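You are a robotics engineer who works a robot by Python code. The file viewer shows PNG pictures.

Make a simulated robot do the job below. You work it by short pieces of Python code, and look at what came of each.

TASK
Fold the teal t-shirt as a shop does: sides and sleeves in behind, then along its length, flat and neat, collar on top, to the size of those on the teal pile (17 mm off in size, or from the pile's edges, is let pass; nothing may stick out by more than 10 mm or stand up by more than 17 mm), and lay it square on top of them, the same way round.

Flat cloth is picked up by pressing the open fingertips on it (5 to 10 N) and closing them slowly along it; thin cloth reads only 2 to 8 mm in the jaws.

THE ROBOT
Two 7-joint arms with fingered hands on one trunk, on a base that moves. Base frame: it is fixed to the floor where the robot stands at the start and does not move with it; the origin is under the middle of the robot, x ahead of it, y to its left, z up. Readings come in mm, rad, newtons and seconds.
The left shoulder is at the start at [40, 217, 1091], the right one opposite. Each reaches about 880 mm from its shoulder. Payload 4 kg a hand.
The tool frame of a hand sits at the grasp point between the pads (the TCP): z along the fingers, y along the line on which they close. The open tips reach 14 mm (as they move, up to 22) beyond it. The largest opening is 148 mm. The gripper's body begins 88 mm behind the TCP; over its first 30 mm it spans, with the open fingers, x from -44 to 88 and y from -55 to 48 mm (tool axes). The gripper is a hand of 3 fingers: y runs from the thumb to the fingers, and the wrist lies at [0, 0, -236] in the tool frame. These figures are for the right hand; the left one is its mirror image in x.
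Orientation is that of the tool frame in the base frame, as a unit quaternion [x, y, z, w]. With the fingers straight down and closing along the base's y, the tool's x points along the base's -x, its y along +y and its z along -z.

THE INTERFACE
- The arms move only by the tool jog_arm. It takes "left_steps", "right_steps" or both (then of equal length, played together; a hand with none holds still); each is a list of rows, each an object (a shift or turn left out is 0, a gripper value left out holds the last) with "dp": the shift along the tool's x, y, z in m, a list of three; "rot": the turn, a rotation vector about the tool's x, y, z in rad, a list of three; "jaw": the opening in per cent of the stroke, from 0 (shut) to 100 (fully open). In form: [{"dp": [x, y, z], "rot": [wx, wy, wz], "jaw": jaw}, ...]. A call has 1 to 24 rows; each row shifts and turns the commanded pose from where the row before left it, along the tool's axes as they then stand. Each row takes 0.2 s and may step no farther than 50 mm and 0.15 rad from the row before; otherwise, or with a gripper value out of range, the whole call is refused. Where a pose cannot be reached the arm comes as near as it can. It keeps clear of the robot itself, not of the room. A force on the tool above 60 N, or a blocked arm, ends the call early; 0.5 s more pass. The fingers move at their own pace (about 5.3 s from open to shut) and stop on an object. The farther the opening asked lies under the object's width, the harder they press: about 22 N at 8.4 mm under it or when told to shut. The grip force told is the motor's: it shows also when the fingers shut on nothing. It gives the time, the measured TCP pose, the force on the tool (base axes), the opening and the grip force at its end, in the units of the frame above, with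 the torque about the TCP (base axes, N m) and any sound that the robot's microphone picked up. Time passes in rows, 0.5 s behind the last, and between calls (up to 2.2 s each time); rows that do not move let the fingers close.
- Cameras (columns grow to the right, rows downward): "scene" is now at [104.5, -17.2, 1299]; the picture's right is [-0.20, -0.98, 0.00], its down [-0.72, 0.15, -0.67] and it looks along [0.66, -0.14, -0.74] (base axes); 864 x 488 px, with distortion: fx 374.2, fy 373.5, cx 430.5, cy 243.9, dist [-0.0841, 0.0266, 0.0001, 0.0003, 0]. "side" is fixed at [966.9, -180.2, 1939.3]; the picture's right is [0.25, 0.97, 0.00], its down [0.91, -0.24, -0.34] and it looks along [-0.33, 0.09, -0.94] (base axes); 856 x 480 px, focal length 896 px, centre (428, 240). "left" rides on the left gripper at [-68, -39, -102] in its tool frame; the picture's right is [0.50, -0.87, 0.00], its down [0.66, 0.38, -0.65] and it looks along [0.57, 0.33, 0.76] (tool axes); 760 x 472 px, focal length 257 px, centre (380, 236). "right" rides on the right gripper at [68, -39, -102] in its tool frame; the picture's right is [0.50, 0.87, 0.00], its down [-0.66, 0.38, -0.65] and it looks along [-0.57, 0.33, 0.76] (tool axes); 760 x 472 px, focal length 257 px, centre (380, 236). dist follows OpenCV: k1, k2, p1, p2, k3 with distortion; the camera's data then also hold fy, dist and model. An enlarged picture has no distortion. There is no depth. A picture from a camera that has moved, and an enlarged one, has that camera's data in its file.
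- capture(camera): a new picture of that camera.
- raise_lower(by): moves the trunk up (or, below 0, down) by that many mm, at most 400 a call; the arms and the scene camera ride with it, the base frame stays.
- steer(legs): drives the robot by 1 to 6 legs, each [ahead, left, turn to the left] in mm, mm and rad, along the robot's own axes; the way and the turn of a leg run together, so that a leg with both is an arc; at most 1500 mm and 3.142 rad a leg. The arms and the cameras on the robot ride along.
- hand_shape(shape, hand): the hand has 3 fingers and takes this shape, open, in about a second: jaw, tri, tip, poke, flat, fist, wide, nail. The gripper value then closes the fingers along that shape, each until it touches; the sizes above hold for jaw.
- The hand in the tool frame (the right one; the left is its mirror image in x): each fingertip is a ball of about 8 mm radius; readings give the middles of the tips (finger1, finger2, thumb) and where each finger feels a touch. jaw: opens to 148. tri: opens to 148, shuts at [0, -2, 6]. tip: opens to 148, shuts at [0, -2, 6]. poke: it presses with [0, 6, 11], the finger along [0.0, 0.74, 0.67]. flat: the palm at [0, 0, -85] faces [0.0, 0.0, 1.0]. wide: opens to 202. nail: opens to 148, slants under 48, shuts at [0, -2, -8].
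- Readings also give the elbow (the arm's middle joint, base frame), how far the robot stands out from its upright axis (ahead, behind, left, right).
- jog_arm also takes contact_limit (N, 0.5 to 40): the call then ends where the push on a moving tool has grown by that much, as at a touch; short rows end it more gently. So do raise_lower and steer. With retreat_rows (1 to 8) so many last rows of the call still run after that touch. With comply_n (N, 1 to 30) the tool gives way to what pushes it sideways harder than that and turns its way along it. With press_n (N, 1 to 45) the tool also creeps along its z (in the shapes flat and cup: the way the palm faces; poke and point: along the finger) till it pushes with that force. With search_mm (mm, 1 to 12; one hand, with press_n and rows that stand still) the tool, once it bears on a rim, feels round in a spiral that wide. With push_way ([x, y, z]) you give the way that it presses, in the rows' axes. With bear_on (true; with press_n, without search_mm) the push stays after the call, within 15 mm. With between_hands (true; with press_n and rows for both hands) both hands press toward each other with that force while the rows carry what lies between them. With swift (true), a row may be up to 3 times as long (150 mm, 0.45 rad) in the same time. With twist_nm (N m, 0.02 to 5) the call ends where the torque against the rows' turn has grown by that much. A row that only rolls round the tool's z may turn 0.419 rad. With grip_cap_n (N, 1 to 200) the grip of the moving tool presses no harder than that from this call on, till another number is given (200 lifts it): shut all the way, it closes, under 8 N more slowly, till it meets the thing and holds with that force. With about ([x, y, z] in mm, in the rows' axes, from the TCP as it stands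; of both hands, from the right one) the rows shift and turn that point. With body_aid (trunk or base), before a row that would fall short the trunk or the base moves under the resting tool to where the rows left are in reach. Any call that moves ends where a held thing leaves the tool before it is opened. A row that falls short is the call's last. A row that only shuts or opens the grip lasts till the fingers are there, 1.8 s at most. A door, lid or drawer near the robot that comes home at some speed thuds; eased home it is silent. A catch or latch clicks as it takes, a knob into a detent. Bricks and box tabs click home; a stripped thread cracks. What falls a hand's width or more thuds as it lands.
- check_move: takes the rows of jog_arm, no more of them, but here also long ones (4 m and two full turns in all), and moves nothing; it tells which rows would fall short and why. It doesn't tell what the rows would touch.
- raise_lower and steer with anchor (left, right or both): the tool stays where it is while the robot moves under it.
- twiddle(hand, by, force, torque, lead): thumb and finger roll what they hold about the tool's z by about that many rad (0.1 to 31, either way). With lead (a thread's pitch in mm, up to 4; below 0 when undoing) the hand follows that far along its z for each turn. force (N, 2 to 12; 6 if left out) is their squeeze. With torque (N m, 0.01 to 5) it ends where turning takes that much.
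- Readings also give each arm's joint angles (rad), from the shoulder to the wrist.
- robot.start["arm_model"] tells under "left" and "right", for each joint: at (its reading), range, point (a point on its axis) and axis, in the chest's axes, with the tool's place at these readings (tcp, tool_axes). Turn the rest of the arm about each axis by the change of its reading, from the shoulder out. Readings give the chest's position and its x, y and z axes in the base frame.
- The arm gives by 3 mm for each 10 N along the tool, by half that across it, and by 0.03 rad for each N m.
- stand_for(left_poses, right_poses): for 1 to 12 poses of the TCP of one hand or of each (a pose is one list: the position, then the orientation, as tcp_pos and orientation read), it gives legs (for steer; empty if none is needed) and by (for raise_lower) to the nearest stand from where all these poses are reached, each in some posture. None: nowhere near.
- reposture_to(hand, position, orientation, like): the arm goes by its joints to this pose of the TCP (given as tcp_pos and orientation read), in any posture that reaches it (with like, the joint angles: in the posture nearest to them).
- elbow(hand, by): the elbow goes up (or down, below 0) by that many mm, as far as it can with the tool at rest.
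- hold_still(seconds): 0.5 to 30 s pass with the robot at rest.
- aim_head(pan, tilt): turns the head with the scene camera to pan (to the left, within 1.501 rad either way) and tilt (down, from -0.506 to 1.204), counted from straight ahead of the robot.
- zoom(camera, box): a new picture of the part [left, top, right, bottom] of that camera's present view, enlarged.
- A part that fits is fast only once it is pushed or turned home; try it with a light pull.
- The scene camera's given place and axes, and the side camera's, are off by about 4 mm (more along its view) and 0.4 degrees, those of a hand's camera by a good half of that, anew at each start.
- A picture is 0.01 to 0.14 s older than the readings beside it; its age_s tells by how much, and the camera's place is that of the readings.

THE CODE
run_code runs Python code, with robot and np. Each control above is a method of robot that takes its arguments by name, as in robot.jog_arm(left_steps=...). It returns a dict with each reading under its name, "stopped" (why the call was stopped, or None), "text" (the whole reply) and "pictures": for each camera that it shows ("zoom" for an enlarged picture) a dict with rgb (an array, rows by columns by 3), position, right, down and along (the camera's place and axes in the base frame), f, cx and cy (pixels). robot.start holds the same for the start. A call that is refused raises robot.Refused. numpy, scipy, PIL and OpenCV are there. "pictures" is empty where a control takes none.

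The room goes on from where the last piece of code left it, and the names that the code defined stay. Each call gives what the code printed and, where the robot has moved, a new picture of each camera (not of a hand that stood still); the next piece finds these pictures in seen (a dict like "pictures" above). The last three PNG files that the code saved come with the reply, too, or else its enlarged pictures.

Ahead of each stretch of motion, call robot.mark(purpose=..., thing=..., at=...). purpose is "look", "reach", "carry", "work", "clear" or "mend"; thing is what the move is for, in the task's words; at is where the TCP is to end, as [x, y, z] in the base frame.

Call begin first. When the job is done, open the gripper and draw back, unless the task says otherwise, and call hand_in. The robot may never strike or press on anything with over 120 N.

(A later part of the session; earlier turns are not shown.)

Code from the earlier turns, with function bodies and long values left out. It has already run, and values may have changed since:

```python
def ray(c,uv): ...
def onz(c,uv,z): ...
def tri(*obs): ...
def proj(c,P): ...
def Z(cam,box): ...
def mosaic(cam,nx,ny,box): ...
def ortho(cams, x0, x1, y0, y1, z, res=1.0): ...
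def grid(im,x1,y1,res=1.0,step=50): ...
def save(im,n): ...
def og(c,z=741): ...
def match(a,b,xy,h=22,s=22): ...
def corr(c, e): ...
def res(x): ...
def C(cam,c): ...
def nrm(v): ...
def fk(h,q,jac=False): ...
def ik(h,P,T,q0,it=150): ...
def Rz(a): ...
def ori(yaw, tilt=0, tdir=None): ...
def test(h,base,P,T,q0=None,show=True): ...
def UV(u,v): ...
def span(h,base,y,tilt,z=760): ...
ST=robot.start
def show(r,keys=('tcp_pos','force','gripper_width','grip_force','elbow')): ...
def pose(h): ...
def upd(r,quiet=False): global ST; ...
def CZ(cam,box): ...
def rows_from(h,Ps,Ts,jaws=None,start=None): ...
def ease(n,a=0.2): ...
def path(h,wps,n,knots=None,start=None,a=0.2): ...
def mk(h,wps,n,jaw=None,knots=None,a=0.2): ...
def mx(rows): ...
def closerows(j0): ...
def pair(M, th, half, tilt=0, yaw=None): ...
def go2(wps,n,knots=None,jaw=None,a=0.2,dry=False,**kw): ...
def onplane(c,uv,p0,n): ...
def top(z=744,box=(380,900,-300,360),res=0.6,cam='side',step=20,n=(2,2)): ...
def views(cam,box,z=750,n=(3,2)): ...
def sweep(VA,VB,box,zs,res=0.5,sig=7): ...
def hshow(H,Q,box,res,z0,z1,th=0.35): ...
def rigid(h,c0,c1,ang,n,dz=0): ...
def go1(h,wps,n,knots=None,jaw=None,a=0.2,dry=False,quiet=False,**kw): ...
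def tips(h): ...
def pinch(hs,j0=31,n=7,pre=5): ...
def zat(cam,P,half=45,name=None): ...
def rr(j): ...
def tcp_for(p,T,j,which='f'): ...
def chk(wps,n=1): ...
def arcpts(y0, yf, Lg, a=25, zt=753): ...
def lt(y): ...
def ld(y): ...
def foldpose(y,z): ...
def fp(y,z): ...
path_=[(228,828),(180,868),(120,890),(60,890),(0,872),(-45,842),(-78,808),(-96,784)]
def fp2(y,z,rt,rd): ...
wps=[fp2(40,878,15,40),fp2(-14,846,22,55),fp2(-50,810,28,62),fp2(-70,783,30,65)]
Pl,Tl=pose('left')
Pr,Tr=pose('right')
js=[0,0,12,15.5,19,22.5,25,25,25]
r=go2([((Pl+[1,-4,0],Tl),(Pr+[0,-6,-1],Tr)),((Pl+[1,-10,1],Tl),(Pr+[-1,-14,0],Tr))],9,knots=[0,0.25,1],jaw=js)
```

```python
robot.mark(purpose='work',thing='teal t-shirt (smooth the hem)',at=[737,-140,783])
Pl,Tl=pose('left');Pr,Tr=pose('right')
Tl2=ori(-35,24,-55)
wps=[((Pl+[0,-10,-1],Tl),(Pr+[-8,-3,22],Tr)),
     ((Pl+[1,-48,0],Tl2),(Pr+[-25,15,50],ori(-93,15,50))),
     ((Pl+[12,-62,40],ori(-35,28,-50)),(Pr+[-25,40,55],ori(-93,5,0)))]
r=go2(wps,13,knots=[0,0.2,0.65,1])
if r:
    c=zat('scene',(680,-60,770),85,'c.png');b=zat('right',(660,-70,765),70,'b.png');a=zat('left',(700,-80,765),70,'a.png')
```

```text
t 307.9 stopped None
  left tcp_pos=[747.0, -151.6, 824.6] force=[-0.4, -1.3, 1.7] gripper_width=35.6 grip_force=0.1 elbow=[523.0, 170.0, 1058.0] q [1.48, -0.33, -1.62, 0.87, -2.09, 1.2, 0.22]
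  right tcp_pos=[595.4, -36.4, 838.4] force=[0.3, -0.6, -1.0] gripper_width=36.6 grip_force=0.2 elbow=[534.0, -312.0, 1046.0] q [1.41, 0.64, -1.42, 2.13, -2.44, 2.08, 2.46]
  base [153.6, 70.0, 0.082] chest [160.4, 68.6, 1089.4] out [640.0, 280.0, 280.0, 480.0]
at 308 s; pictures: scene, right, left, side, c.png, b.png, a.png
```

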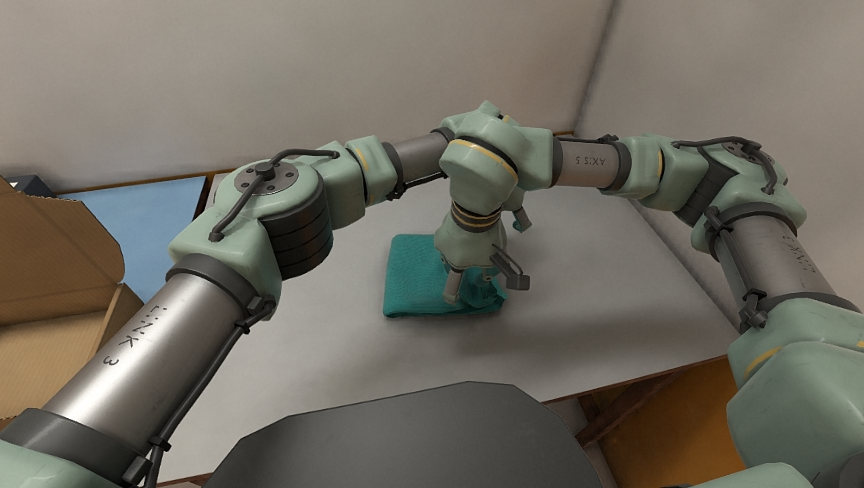

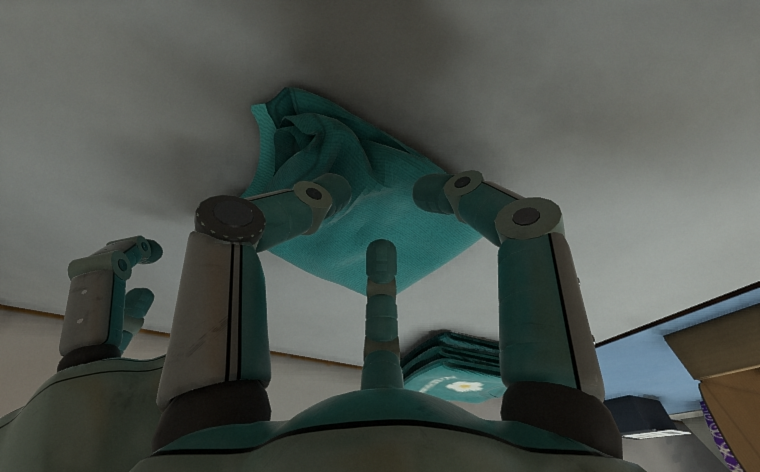

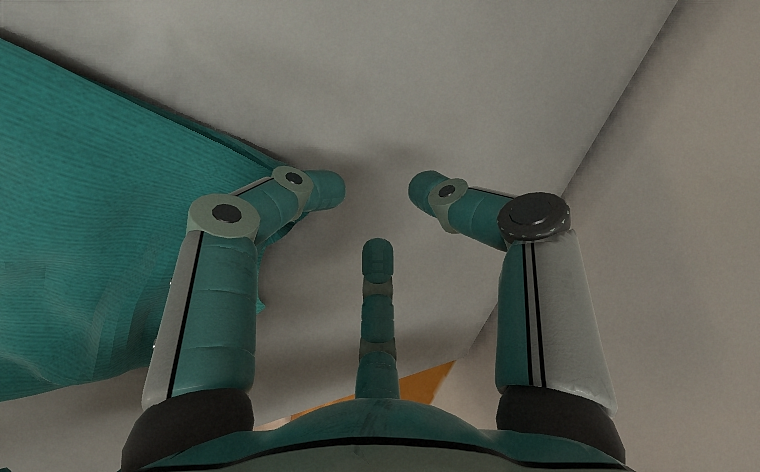

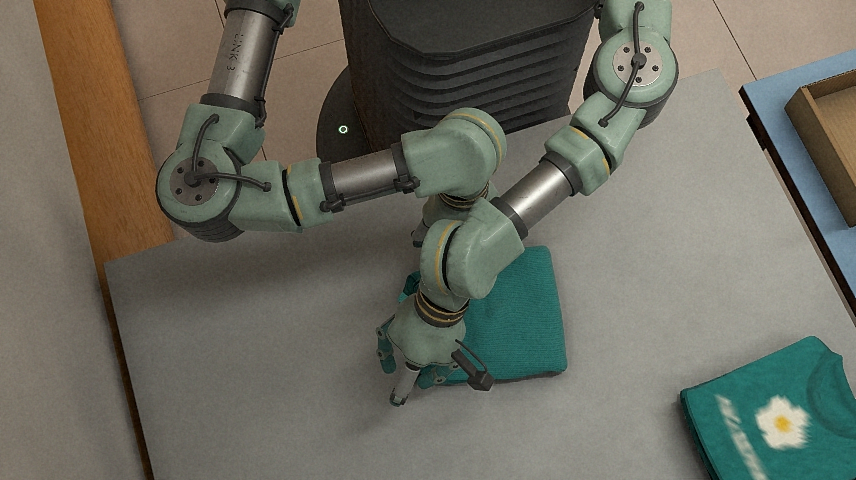

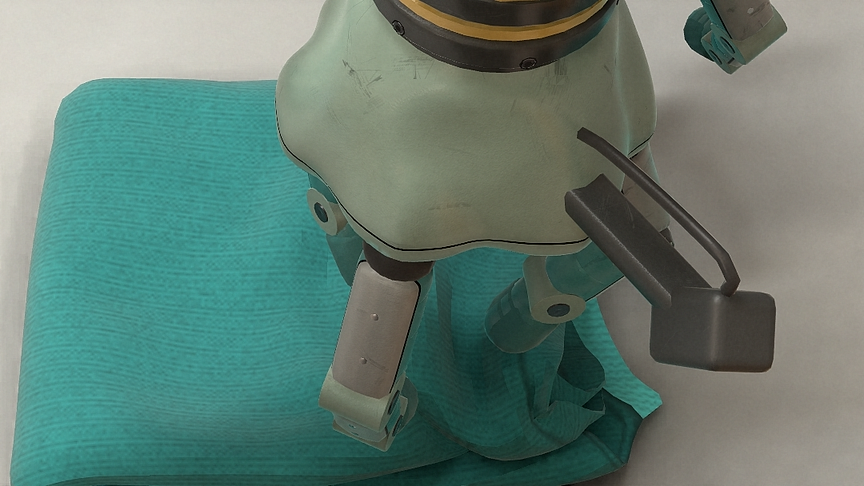

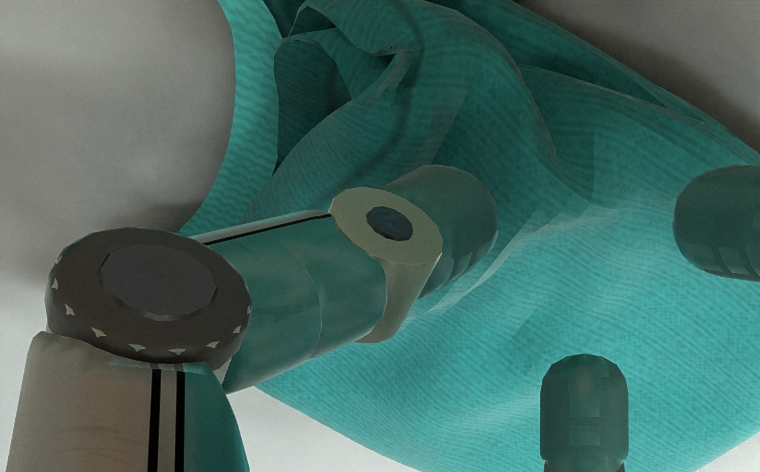

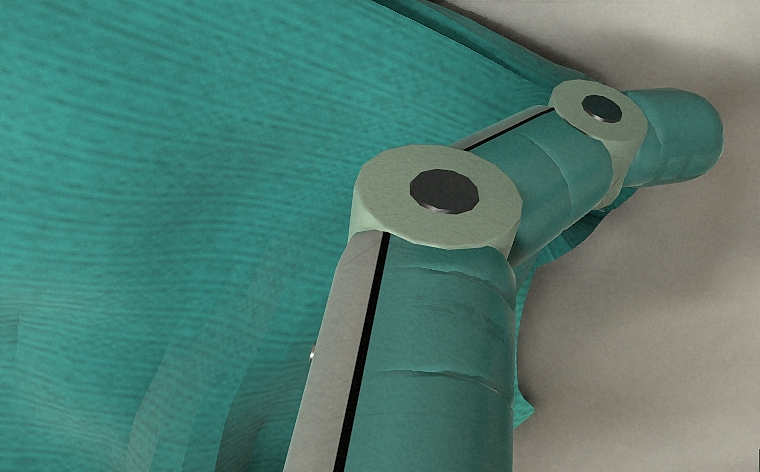

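```python
robot.mark(purpose='work',thing='teal t-shirt (smooth the hem)',at=[632,-135,780])
Ts=ori(-93,12,-90)
def fm(p): return tcp_for(p,Ts,25)
print(fm((630,-15,772)),fm((630,-100,769)))
wps=[(((790,-80,870),ori(-35,25,-40)),((612,-25,825),ori(-93,4,-60))),
     (((810,20,885),ori(-35,18,-35)),(fm((630,-12,790)),Ts)),
     (((810,60,890),ori(-35,14,-35)),(fm((630,-22,772)),Ts)),
     (((805,110,890),ori(-35,12,-35)),(fm((628,-70,771)),Ts)),
     (((800,130,890),ori(-35,10,-35)),(fm((627,-108,770)),Ts)),
     (((800,140,890),ori(-35,10,-35)),(fm((622,-135,805)),Ts))]
r=go2(wps,22,knots=[0,0.17,0.36,0.5,0.7,0.86,1])
if r:
    save(top(z=758,box=(560,820,-180,120),res=0.33,cam='side',n=(2,2)),'t1.png')
    c=zat('scene',(680,-40,770),100,'c.png');b=zat('right',(660,-70,765),70,'b.png')
```

```text
[629.3 -26.6 780.6] [ 629.3 -111.6  777.6]
(np.float64(31.7), np.float64(0.035)) (np.float64(15.0), np.float64(0.043)) left hand would fall short: row 4 (row 4: the arm would meet the other arm; short by 10.0 mm and 0.017 rad; another posture of the arm reaches the last pose; with body_aid the robot looks for a place from which the rows are in reach)
left fingertips at the last pose, as now bent (base frame): [[803.0, 166.0, 881.0], [777.0, 129.0, 881.0], [821.0, 126.0, 888.0]]
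right fingertips at the last pose, as now bent (base frame): [[599.0, -134.0, 805.0], [645.0, -137.0, 805.0], [620.0, -174.0, 813.0]]
at 308 s; pictures: scene, side
```

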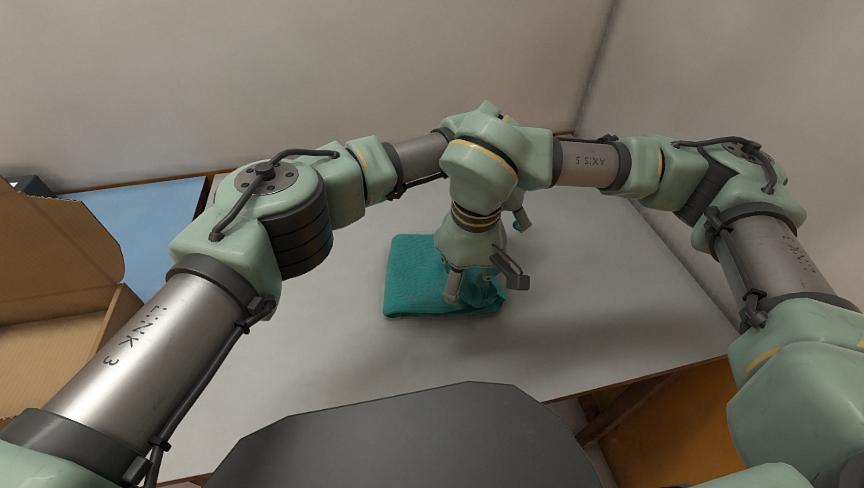

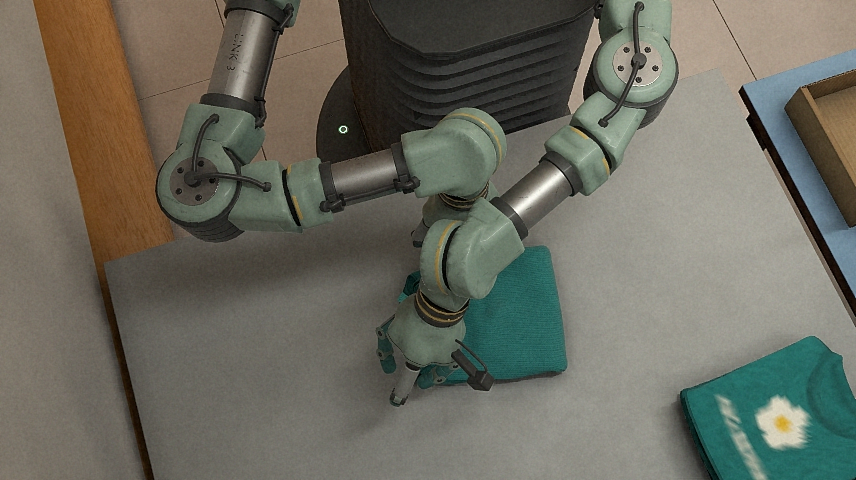

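```python
Pr,Tr=pose('right')
wps=[(((785,-70,865),ori(-35,23,-45)),(Pr+[0,2,-3],Tr)),
     (((800,50,885),ori(-35,16,-40)),((612,-25,815),ori(-93,6,-70))),
     (((800,125,890),ori(-35,11,-35)),(fm((630,-20,773)),Ts)),
     (((795,160,890),ori(-35,9,-35)),(fm((628,-70,771)),Ts)),
     (((790,175,890),ori(-35,8,-35)),(fm((627,-108,770)),Ts)),
     (((790,180,890),ori(-35,8,-35)),(fm((622,-135,805)),Ts))]
r=go2(wps,24,knots=[0,0.17,0.36,0.53,0.71,0.86,1])
if r:
    save(top(z=758,box=(560,820,-180,120),res=0.33,cam='side',n=(2,2)),'t1.png')
    c=zat('scene',(680,-40,770),100,'c.png');b=zat('right',(660,-70,765),70,'b.png')
```

```text
t 313.1 stopped None
  left tcp_pos=[789.3, 180.4, 889.1] force=[-0.3, -0.5, 0.8] gripper_width=35.6 grip_force=0.0 elbow=[533.0, 368.0, 1134.0] q [1.7, 0.22, -1.73, 1.07, -1.92, 1.65, -0.35]
  right tcp_pos=[621.0, -146.3, 813.4] force=[1.1, 1.1, -0.6] gripper_width=36.6 grip_force=0.1 elbow=[511.0, -354.0, 1069.0] q [1.5, 0.78, -1.62, 1.99, -2.44, 2.11, 2.19]
  base [153.6, 70.0, 0.082] chest [160.6, 69.5, 1089.7] out [730.0, 280.0, 340.0, 520.0]
at 313 s; pictures: scene, right, left, side, t1.png, c.png, b.png
```

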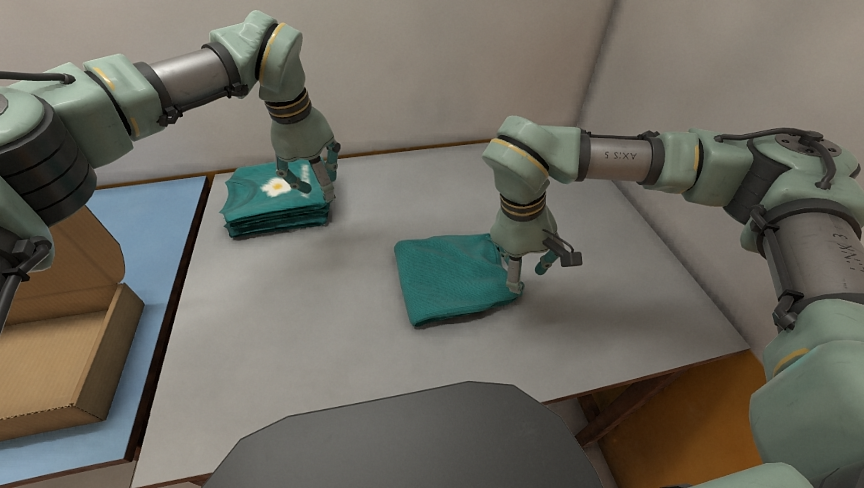

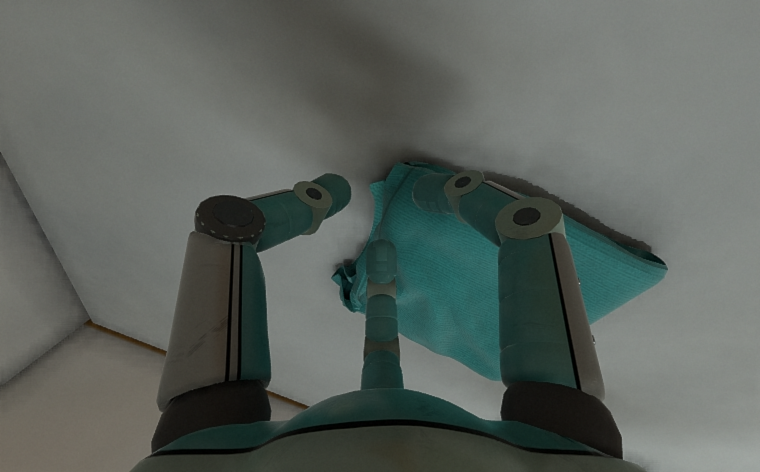

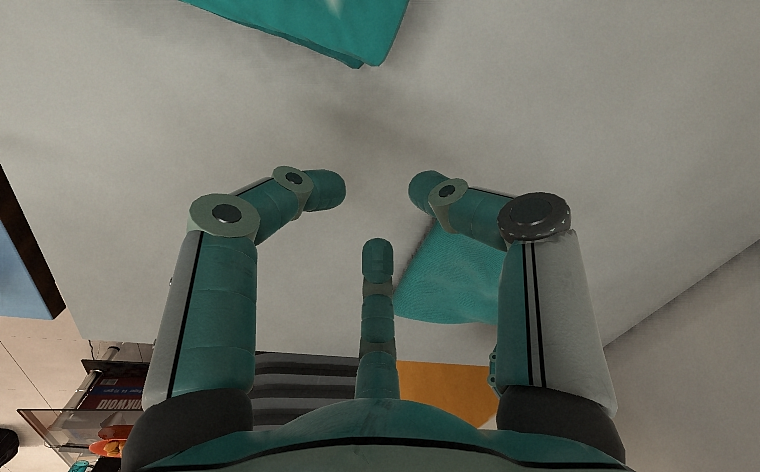

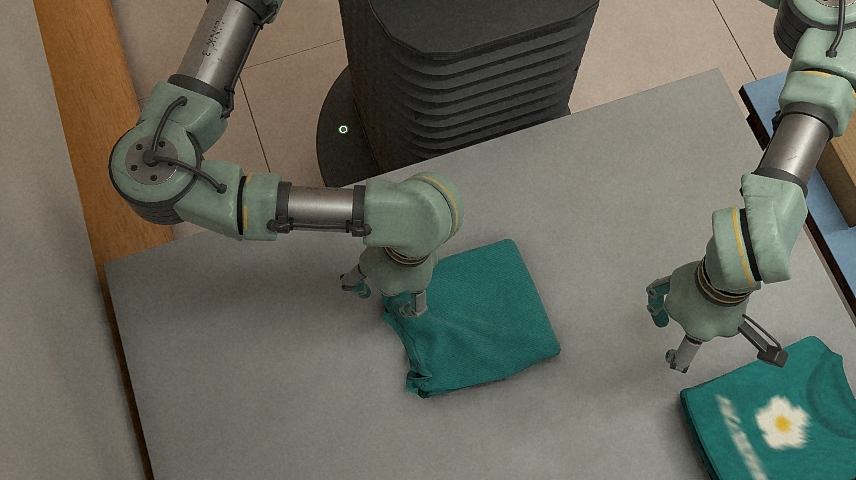

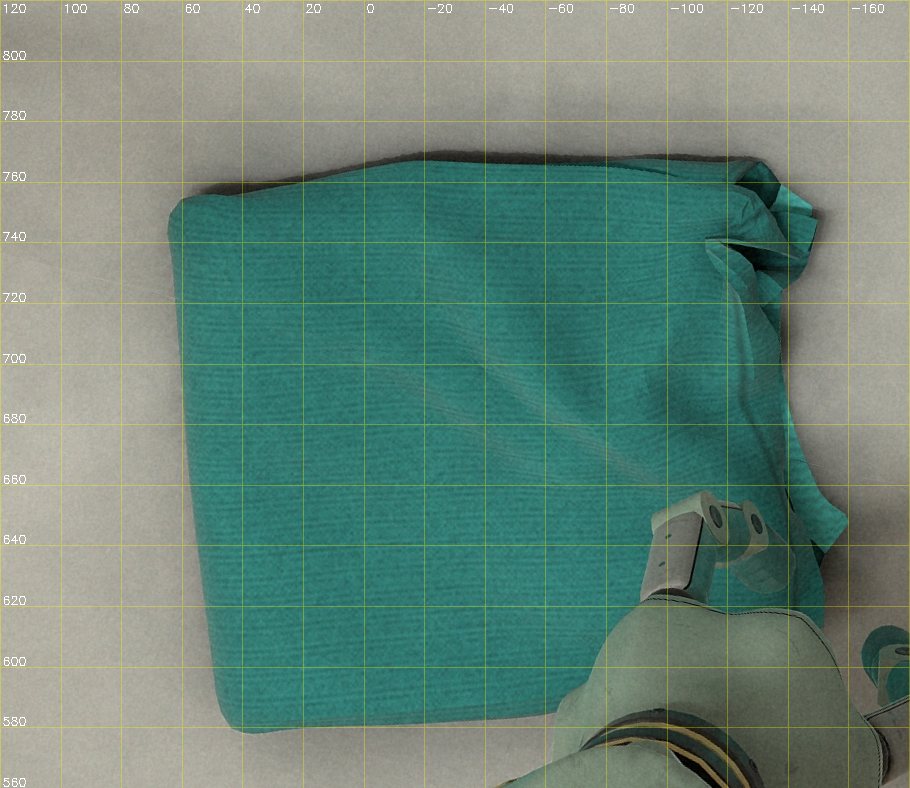

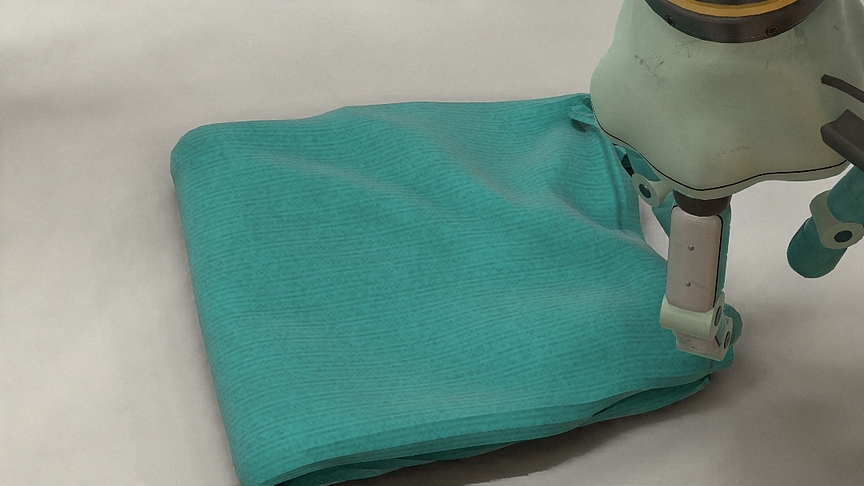

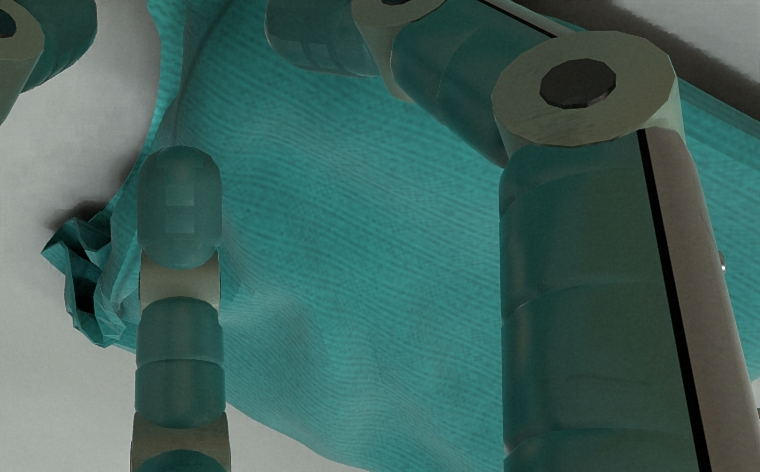

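```python
b=zat('right',(625,-135,755),38,'b.png');a=zat('side',(735,-125,758),45,'a.png');c=zat('scene',(615,-125,755),45,'c.png')
```

```text
at 313 s; pictures: b.png, a.png, c.png
```

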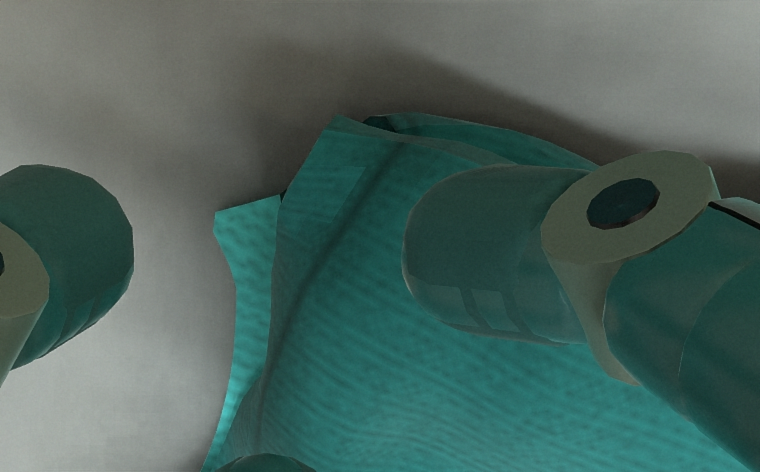

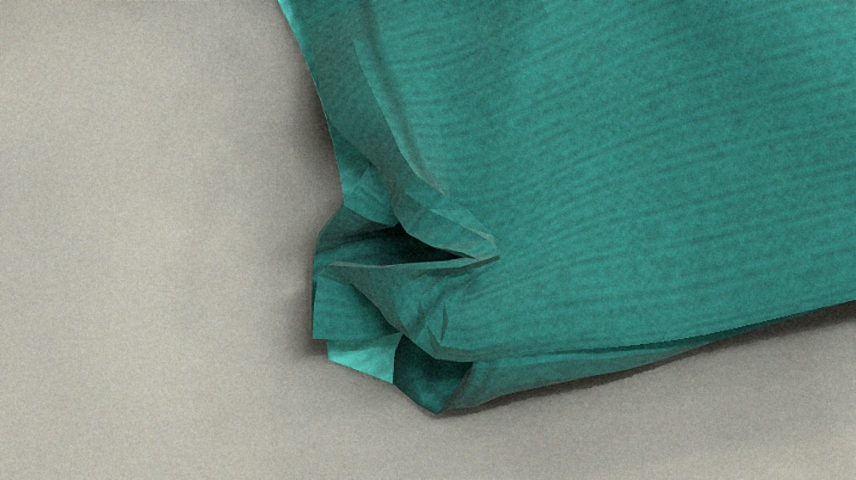

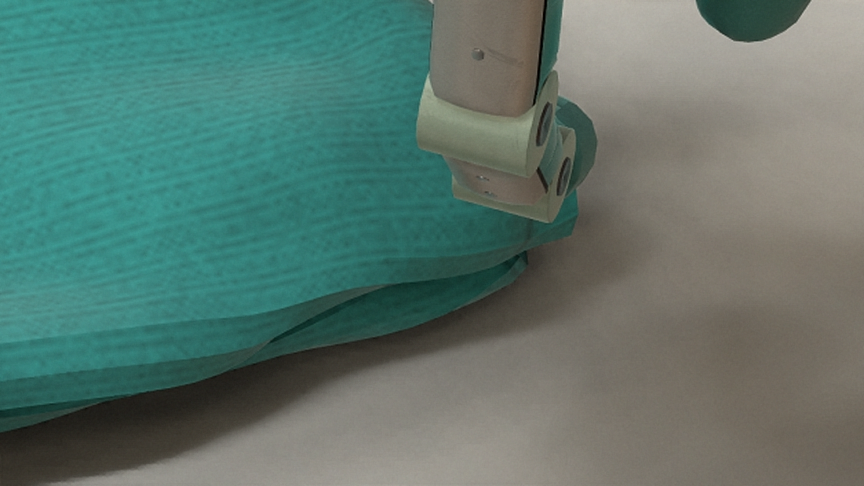

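```python
print('hem near',tri((b,(335,116)),(c,(573,235))),'sh near',tri((b,(368,118)),(c,(527,262))),'tip',onz(b,(215,212),744))
print('far sh',onz(a,(440,413),750),'far tip',onz(a,(328,358),745),'hem far',onz(a,(445,358),765),onz(a,(313,338),752),onz(a,(497,257),772))
def tobase(P,T,base):
    # express a pose wanted from a future stand in the present frame
    bx,by,bh,dz=base;cx,cy,ch=ST['robot x, y, heading']
    R_=Rz(np.degrees(ch)-bh)
    return R_@(np.array(P,float)-[bx,by,dz])+[cx,cy,0],R_@T
def chkb(seq):
    # seq: list of (base,(Pl,Tl),(Pr,Tr))
    return chk([(tobase(*l,bs),tobase(*r_,bs)) for bs,l,r_ in seq]).split('\n')[0][:420]
B1=(160,20,-10,0)
for pl_,pr_,tl,tr in [(-20,-50,(6,-150),(6,20)),(-10,-50,(6,-150),(6,20)),(-30,-90,(6,-150),(6,20))]:
    seq=[((153.6,70,4.7,0),((790,100,880),ori(-30,10,-35)),((600,-130,815),ori(-70,5,0))),
         (B1,((757,-112,800),ori(pl_,*tl)),((628,-123,800),ori(pr_,*tr))),
         (B1,((755,-112,760),ori(pl_,*tl)),((630,-123,760),ori(pr_,*tr)))]
    print(pl_,pr_,chkb(seq))
```

```text
hem near (array([ 611. , -150.8,  757.7]), [0.0, 0.0]) sh near (array([ 613.3, -145.3,  746. ]), [0.4, 0.4]) tip [ 641.3 -159.3  744. ]
far sh [ 765.7 -130.1  750. ] far tip [ 749.6 -147.5  745. ] hem far [ 758.7 -127.3  765. ] [ 746.6 -149.5  752. ] [ 744.3 -113.7  772. ]
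-20 -50 every row is in reach
-10 -50 every row is in reach
-30 -90 every row is in reach
at 313 s; pictures: scene, side
```

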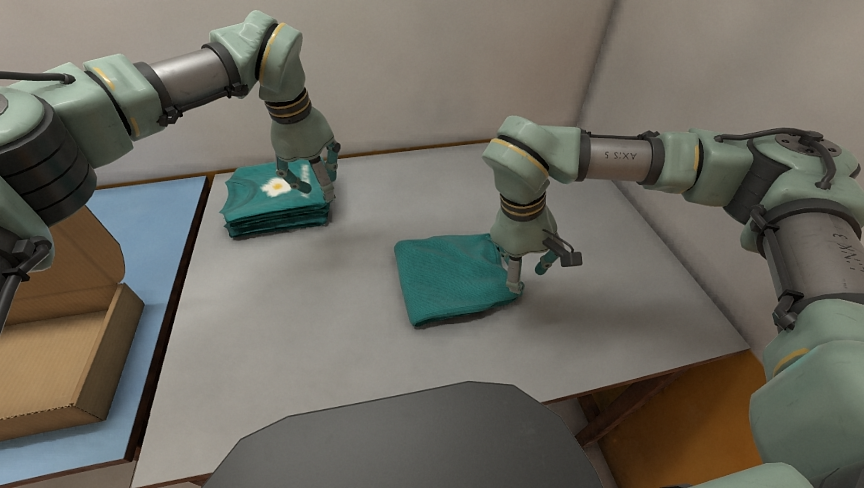

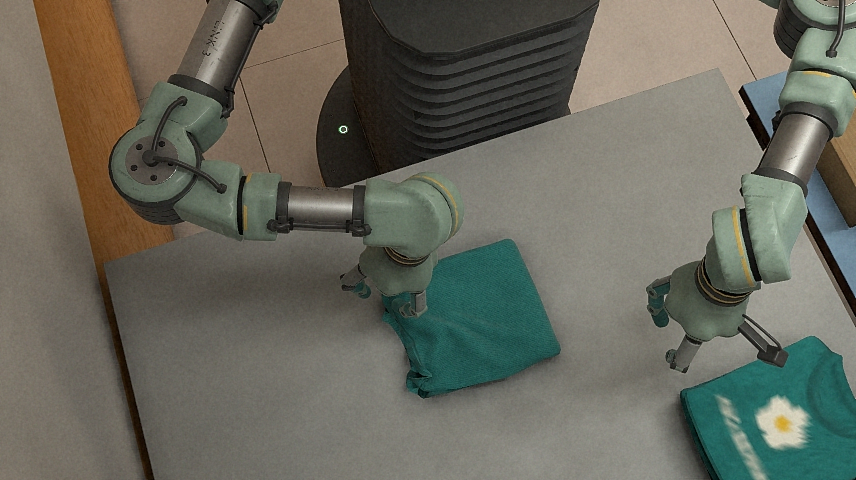

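```python
S=np.array([689.5,-137.5]);ev=np.array([np.cos(np.radians(5.6)),np.sin(np.radians(5.6))]);eu=np.array([-ev[1],ev[0]])
def pk(v,u,z): return np.array([*(S+v*ev+u*eu),z])
TLb=ori(-4.4,11,120);TRb=ori(-44.4,11,70)
B1=(155,28,-25,0);B0=(153.6,70,4.7,0)
seq=[(B1,pose('left'),pose('right')),
     (B1,(pk(70,20,840),ori(-10,6,120)),(pk(-68,-5,815),ori(-60,6,70))),
     (B1,(pk(62,-2,768),TLb),(pk(-62,-2,768),TRb)),
     (B1,(pk(62,10,760),TLb),(pk(-62,10,760),TRb)),
     (B1,(pk(56,10,760),TLb),(pk(-56,10,760),TRb))]
print(chkb(seq))
for h,P,T in (('left',pk(62,-2,768),TLb),('right',pk(-62,-2,768),TRb)):
    test(h,B1,P,T,q0=ST[h+'_joint angles'])
```

```text
every row is in reach
left [ 751.4 -133.4  768. ] err 0.0 [1.5, 0.06, -1.85, 0.66, -1.98, 1.86, 0.37] elbow [ 609.   46. 1057.]
right [ 628.  -145.5  768. ] err 0.0 [1.37, 0.2, -1.57, 1.46, -2.15, 1.59, 1.13] elbow [ 405. -374. 1021.]
at 313 s; pictures: scene, side
```

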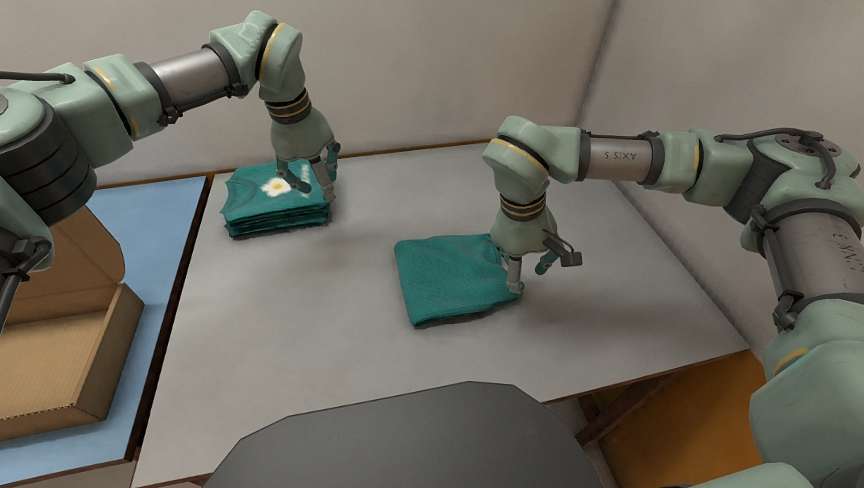

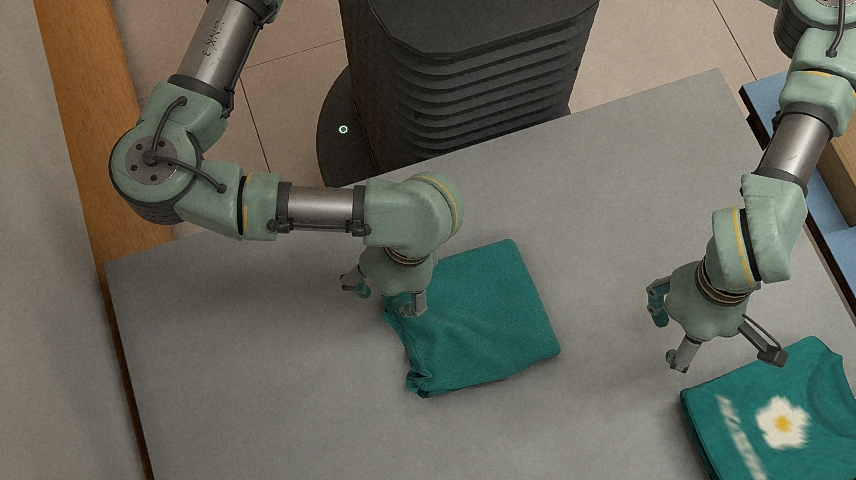

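```python
PA=np.radians(7.0);pb=np.array([np.cos(PA),np.sin(PA)]);pa=np.array([-pb[1],pb[0]])
PS=np.array([910.5,393.0])   # middle of the pile's shoulder line
def pl_(v,s,z): return np.array([*(PS+v*pb+s*pa),z])   # s: along the axis, 0 at the shoulder line
B2=(145,225,-10,0)
def laypose(s,z,hv=58,k=None):
    k=np.clip((s+215)/190,0,1) if k is None else k
    return ((pl_(hv,s,z),ori(-10-14*k,57-19*k,-26-8*k)),(pl_(-hv,s,z),ori(-40+16*k,34+12*k,34-4*k)))
hang=((np.array([757,68,1000]),ori(-5,14,-50)),(np.array([642,56,1000]),ori(-44,14,35)))
pre=[(B1,(pk(70,20,840),ori(-10,6,120)),(pk(-68,-5,815),ori(-60,6,70))),(B1,(pk(57,10,760),TLb),(pk(-57,10,760),TRb)),
     (B1,(pk(57,60,835),ori(-5,3,120)),(pk(-57,60,835),ori(-44,11,55))),(B1,(pk(57,140,915),ori(-5,8,-50)),(pk(-57,140,915),ori(-44,13,40))),(B1,*hang)]
for dz in (0,-40):
    B2=(145,225,-10,dz)
    seq=pre+[(B2,*hang)]+[(B2,*laypose(s,z)) for s,z in [(-225,1000),(-215,975),(-160,935),(-100,885),(-50,848),(-25,832),(-10,832)]]
    print(dz,chkb(seq))
```

```text
0 every row is in reach
-40 every row is in reach
at 313 s; pictures: scene, side
```

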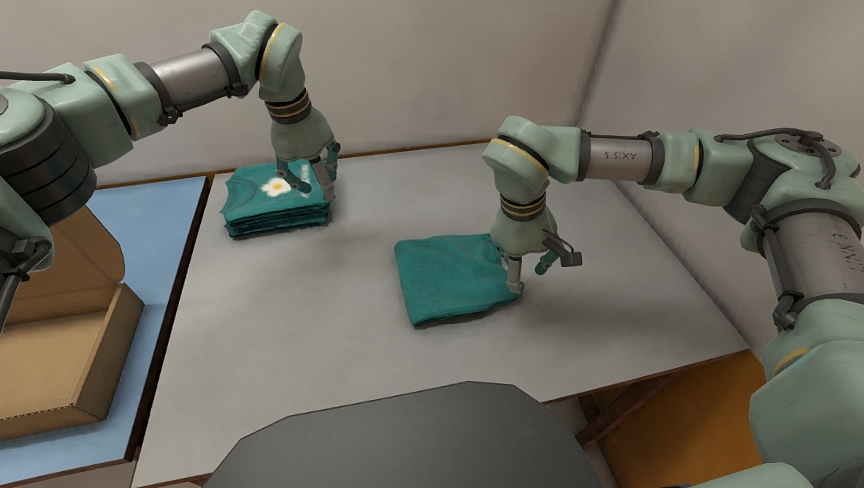

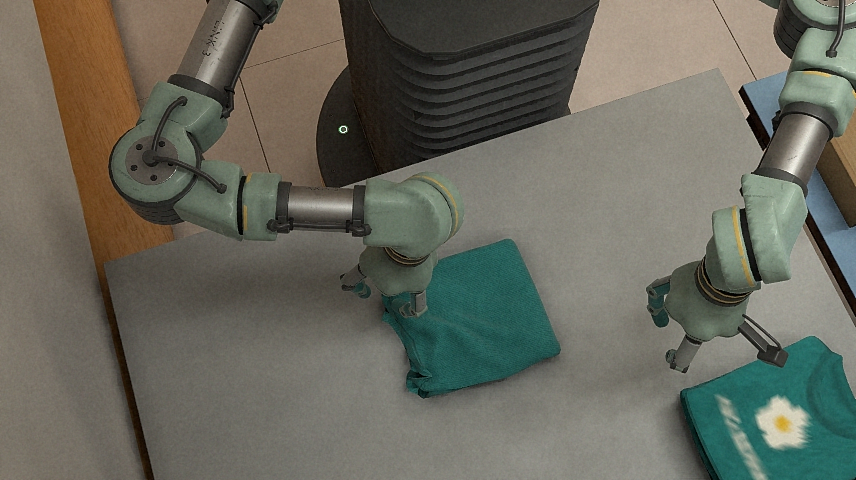

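```python
robot.mark(purpose='reach',thing='teal t-shirt (shoulder corners)',at=[628,-145,768])
r=upd(robot.steer(legs=[[5,-40,-0.518]],anchor='both'))
print(r['text'][:600])
```

```text
t 318.1 stopped None
  left tcp_pos=[789.6, 179.9, 888.8] force=[0.3, -0.3, 0.8] gripper_width=35.6 grip_force=0.1 elbow=[581.0, 417.1, 1129.0] q [1.82, 1.12, -1.8, 1.69, -2.04, 1.7, -0.12]
  right tcp_pos=[620.7, -146.7, 814.1] force=[1.0, 0.5, -1.1] gripper_width=36.6 grip_force=0.1 elbow=[439.0, -311.0, 1074.0] q [1.53, -0.0, -1.66, 1.43, -2.4, 2.04, 1.93]
  base [149.8, 33.7, -0.439] chest [158.2, 30.5, 1089.7] out [580.0, 280.0, 600.0, 280.0]
time_s: 318.1
left_tcp_pos: [789.6, 179.9, 888.8]
left_orientation: [-0.461, 0.884, -0.064, 0.032]
left_force: [0.3, -0.3, 0.8]
left_torque: [0.07, 0.05, 0.02]
left_gripper_width: 35.6
left_grip_force: 0.1
left_shape: jaw
left_fingertips: [[-22.9, 12.9, 5.1], [23.0, 12.2, 6.7], [-0.1, -26.1, 6.0]]
left_joint angles: [1.817, 1.119, -1.801, 1.689, -2.04, 1.695, -0.12]
left_elbow: [581.0, 417.1, 1129.0]
right_tcp_pos: [620.7, -146.7, 814.1]
right_orientation: [0.027, 0.994, -0.107, 0.001]
right_force: [1.0, 0.5, -1.1]
right_torque: [-0.13, 0.15, -0.03]
right_gripper_width: 36.6
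right_grip_force:
at 318 s; pictures: scene, side
```

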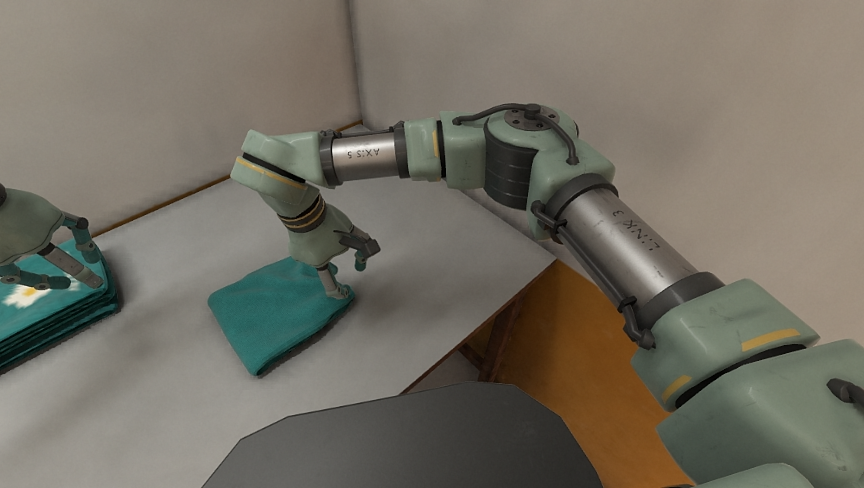

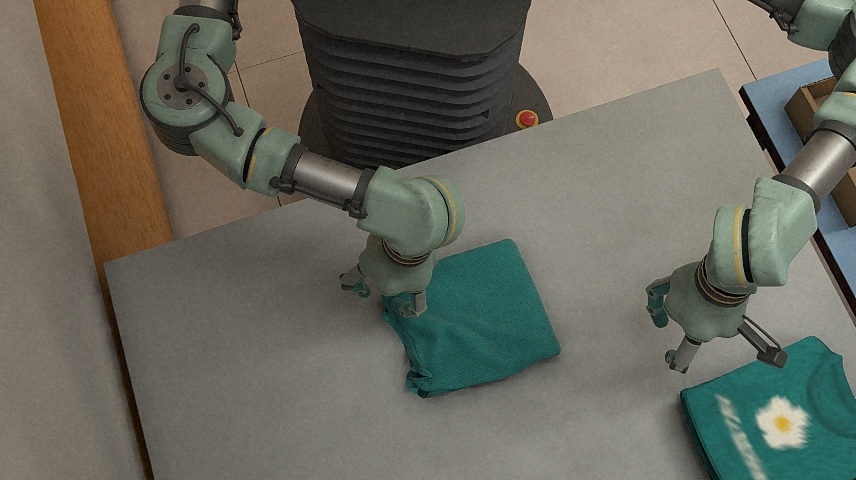

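```python
robot.mark(purpose='reach',thing='teal t-shirt (shoulder corners)',at=pk(-62,9,769).round().tolist())
wps=[((pk(85,130,860),ori(-20,3,60)),(pk(-72,-5,808),ori(-70,3,70))),
     ((pk(68,12,812),ori(-7,9,120)),(pk(-66,-3,798),ori(-50,9,70))),
     ((pk(62,-3,785),TLb),(pk(-62,-3,783),TRb)),
     ((pk(62,-2,769),TLb),(pk(-62,-2,769),TRb))]
r=go2(wps,18,knots=[0,0.42,0.72,0.87,1],jaw=29)
if r:
    b0=zat('right',pk(-62,5,752),45,'b0.png');a0=zat('left',pk(62,5,752),45,'a0.png')
    r=go2([((pk(62,9,768),TLb),(pk(-62,9,768),TRb))],3)
    print(tips('left'),tips('right'))
    b=zat('right',pk(-62,5,752),45,'b.png');a=zat('left',pk(62,5,752),45,'a.png');c=zat('side',pk(0,0,755),85,'c.png')
```

```text
t 322.9 stopped None
  left tcp_pos=[751.5, -135.2, 768.4] force=[0.9, 0.6, 0.2] gripper_width=41.2 grip_force=0.0 elbow=[611.0, 53.0, 1059.0] q [1.5, 0.08, -1.82, 0.71, -2.02, 1.87, 0.4]
  right tcp_pos=[627.5, -146.8, 769.2] force=[0.3, 0.5, -0.6] gripper_width=42.5 grip_force=0.1 elbow=[401.0, -374.0, 1020.0] q [1.38, 0.2, -1.55, 1.48, -2.18, 1.62, 1.13]
  base [149.8, 33.7, -0.439] chest [158.1, 27.9, 1089.7] out [700.0, 280.0, 290.0, 320.0]
t 324.1 stopped None
  left tcp_pos=[750.1, -122.1, 768.3] force=[0.7, 0.4, -0.2] gripper_width=41.2 grip_force=0.0 elbow=[620.0, 72.0, 1061.0] q [1.51, 0.14, -1.81, 0.81, -2.02, 1.86, 0.44]
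  right tcp_pos=[626.6, -135.0, 768.2] force=[0.2, 0.1, -0.8] gripper_width=42.5 grip_force=0.2 elbow=[403.0, -369.0, 1017.0] q [1.37, 0.18, -1.55, 1.48, -2.18, 1.62, 1.15]
  base [149.8, 33.7, -0.439] chest [158.1, 28.0, 1089.7] out [690.0, 280.0, 310.0, 310.0]
[[736.9, -94.5, 767.8], [733.4, -144.7, 759.9], [778.7, -123.3, 759.1]] [[598.0, -141.9, 758.1], [634.1, -106.4, 767.7], [647.5, -153.5, 760.5]]
at 324 s; pictures: scene, right, left, side, b.png, a.png, c.png
```

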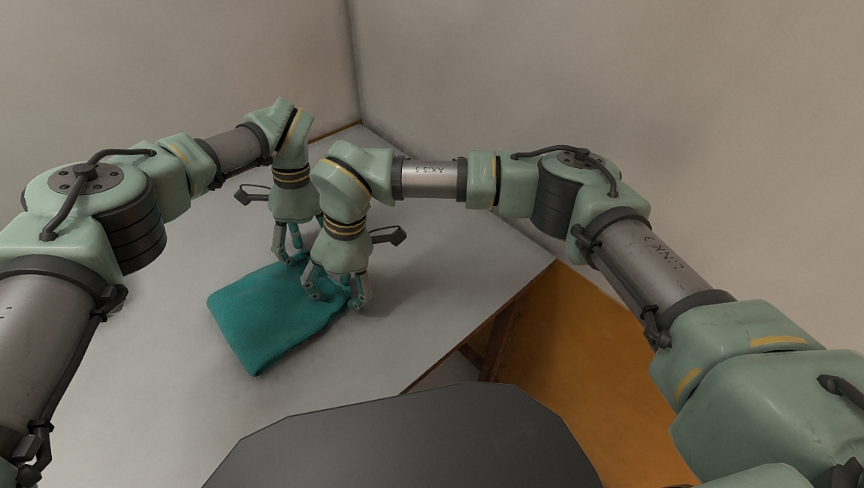

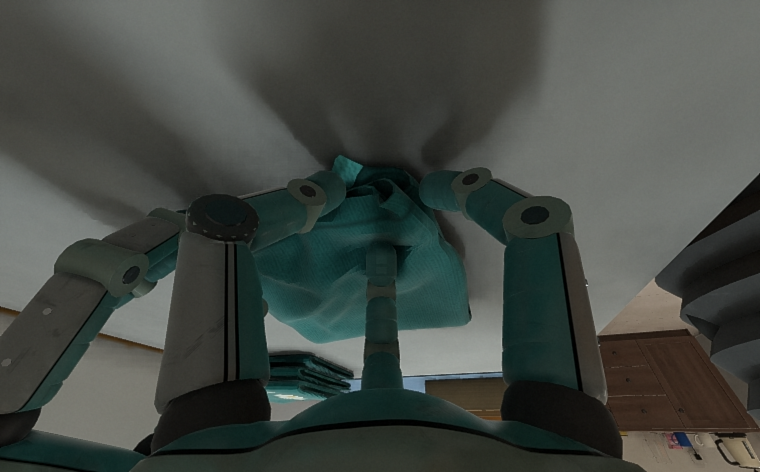

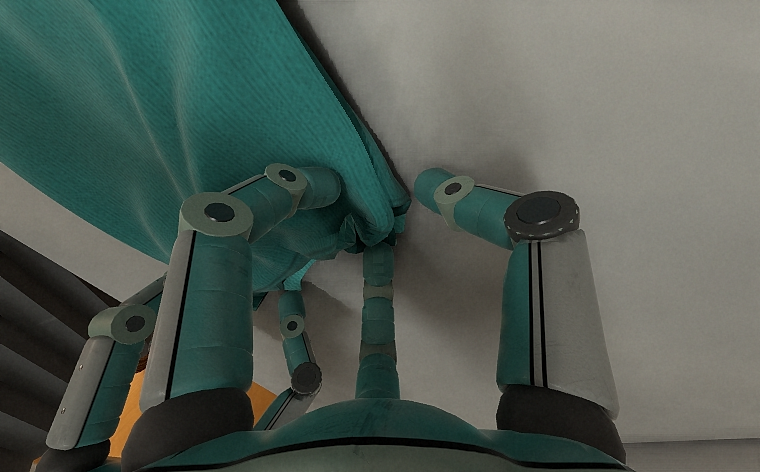

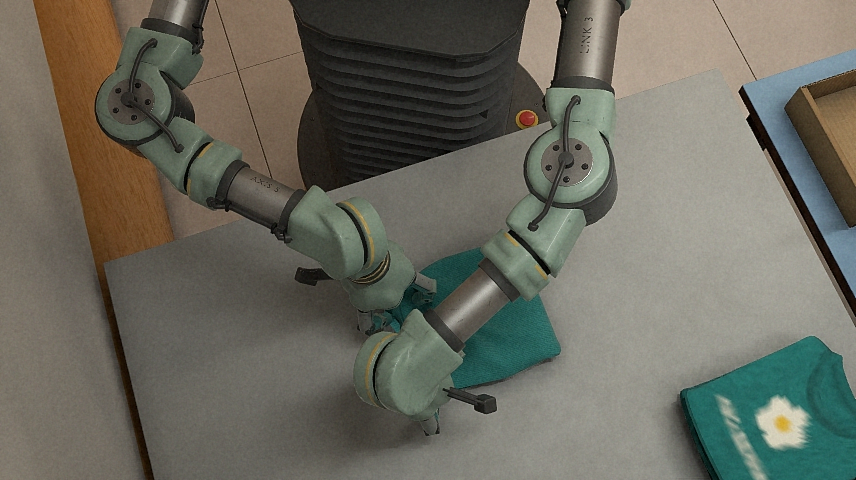

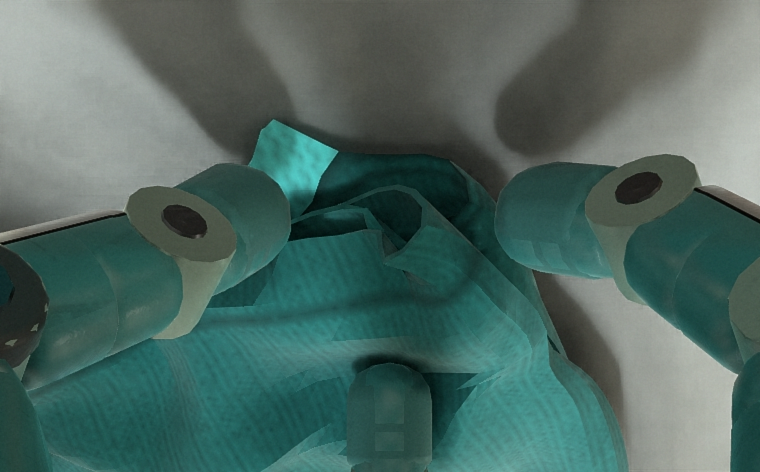

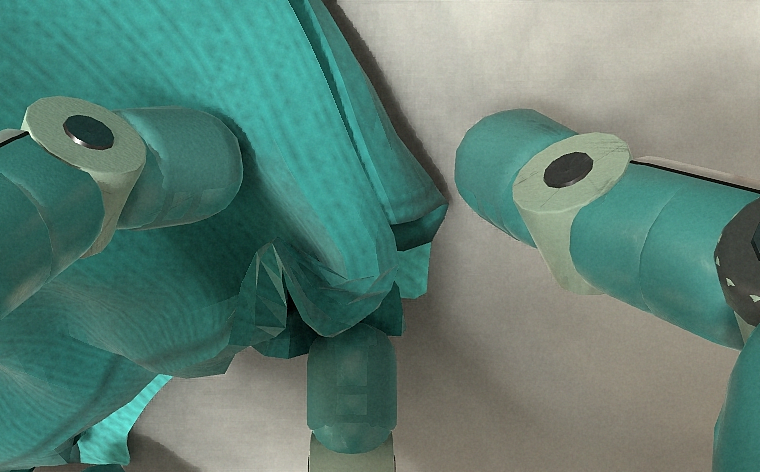

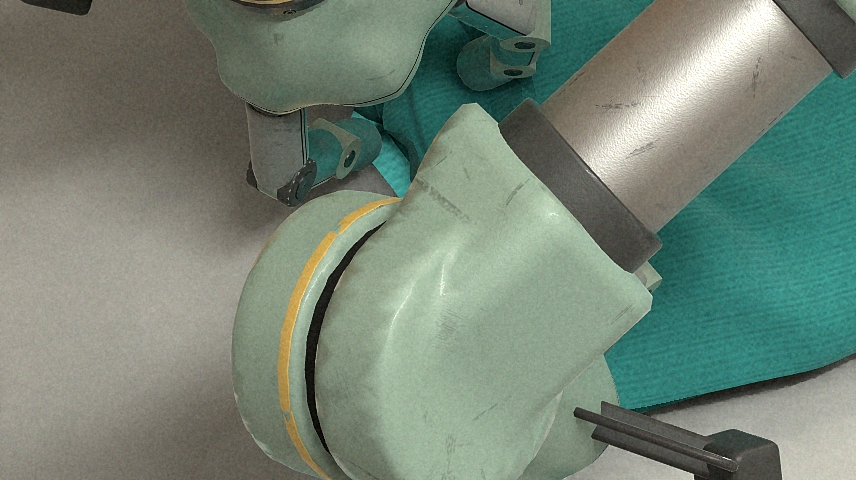

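```python
robot.mark(purpose='reach',thing='teal t-shirt (shoulder corners)',at=pk(-57,9,757).round().tolist())
L=mk('left',[((pk(61,11,760),TLb))],3);R=mk('right',[((pk(-62,9.5,760),TRb))],3)
st=[{'dp':[0,0,0]}]*4
js=[26,23,20,17,14,11,9,0,0,0,0]
dl=(TLb.T@np.r_[-5*ev,0]/1000/6);dr=(TRb.T@np.r_[5*ev,0]/1000/6)
crL=[{'dp':(dl if i<6 else np.zeros(3)).tolist(),'jaw':float(j)} for i,j in enumerate(js)]
crR=[{'dp':(dr if i<6 else np.zeros(3)).tolist(),'jaw':float(j)} for i,j in enumerate(js)]
t=robot.check_move(left_steps=L+st+crL,right_steps=R+st+crR)['text'];print(t)
if t.startswith('every'):
    r=upd(robot.jog_arm(left_steps=L+st+crL,right_steps=R+st+crR,press_n=7))
    print(tips('left'),tips('right'))
    b=zat('right',pose('right')[0],45,'b.png');a=zat('left',pose('left')[0],45,'a.png');c=zat('scene',pk(-30,20,760),70,'c.png')
```

```text
every row is in reach
left fingertips at the last pose, as now bent (base frame): [[731.0, -94.0, 760.0], [728.0, -144.0, 751.0], [773.0, -122.0, 751.0]]
right fingertips at the last pose, as now bent (base frame): [[603.0, -140.0, 750.0], [639.0, -105.0, 759.0], [653.0, -152.0, 751.0]]
t 332.2 stopped None
  left tcp_pos=[743.9, -119.4, 754.6] force=[1.7, 0.8, 8.5] gripper_width=17.1 grip_force=21.4 elbow=[620.0, 75.0, 1053.0] q [1.49, 0.14, -1.82, 0.84, -2.03, 1.83, 0.47]
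  right tcp_pos=[631.8, -131.4, 754.8] force=[-0.3, 1.1, 6.0] gripper_width=17.1 grip_force=21.9 elbow=[407.0, -360.0, 1010.0] q [1.35, 0.16, -1.56, 1.44, -2.19, 1.59, 1.13]
  base [149.8, 33.7, -0.439] chest [156.5, 28.6, 1089.8] out [680.0, 280.0, 320.0, 300.0]
[[739.3, -109.6, 754.2], [738.8, -127.1, 751.8], [754.5, -119.6, 750.4]] [[620.7, -133.2, 749.6], [635.5, -122.5, 754.9], [640.4, -138.4, 751.2]]
at 332 s; pictures: scene, right, left, side, b.png, a.png, c.png
```

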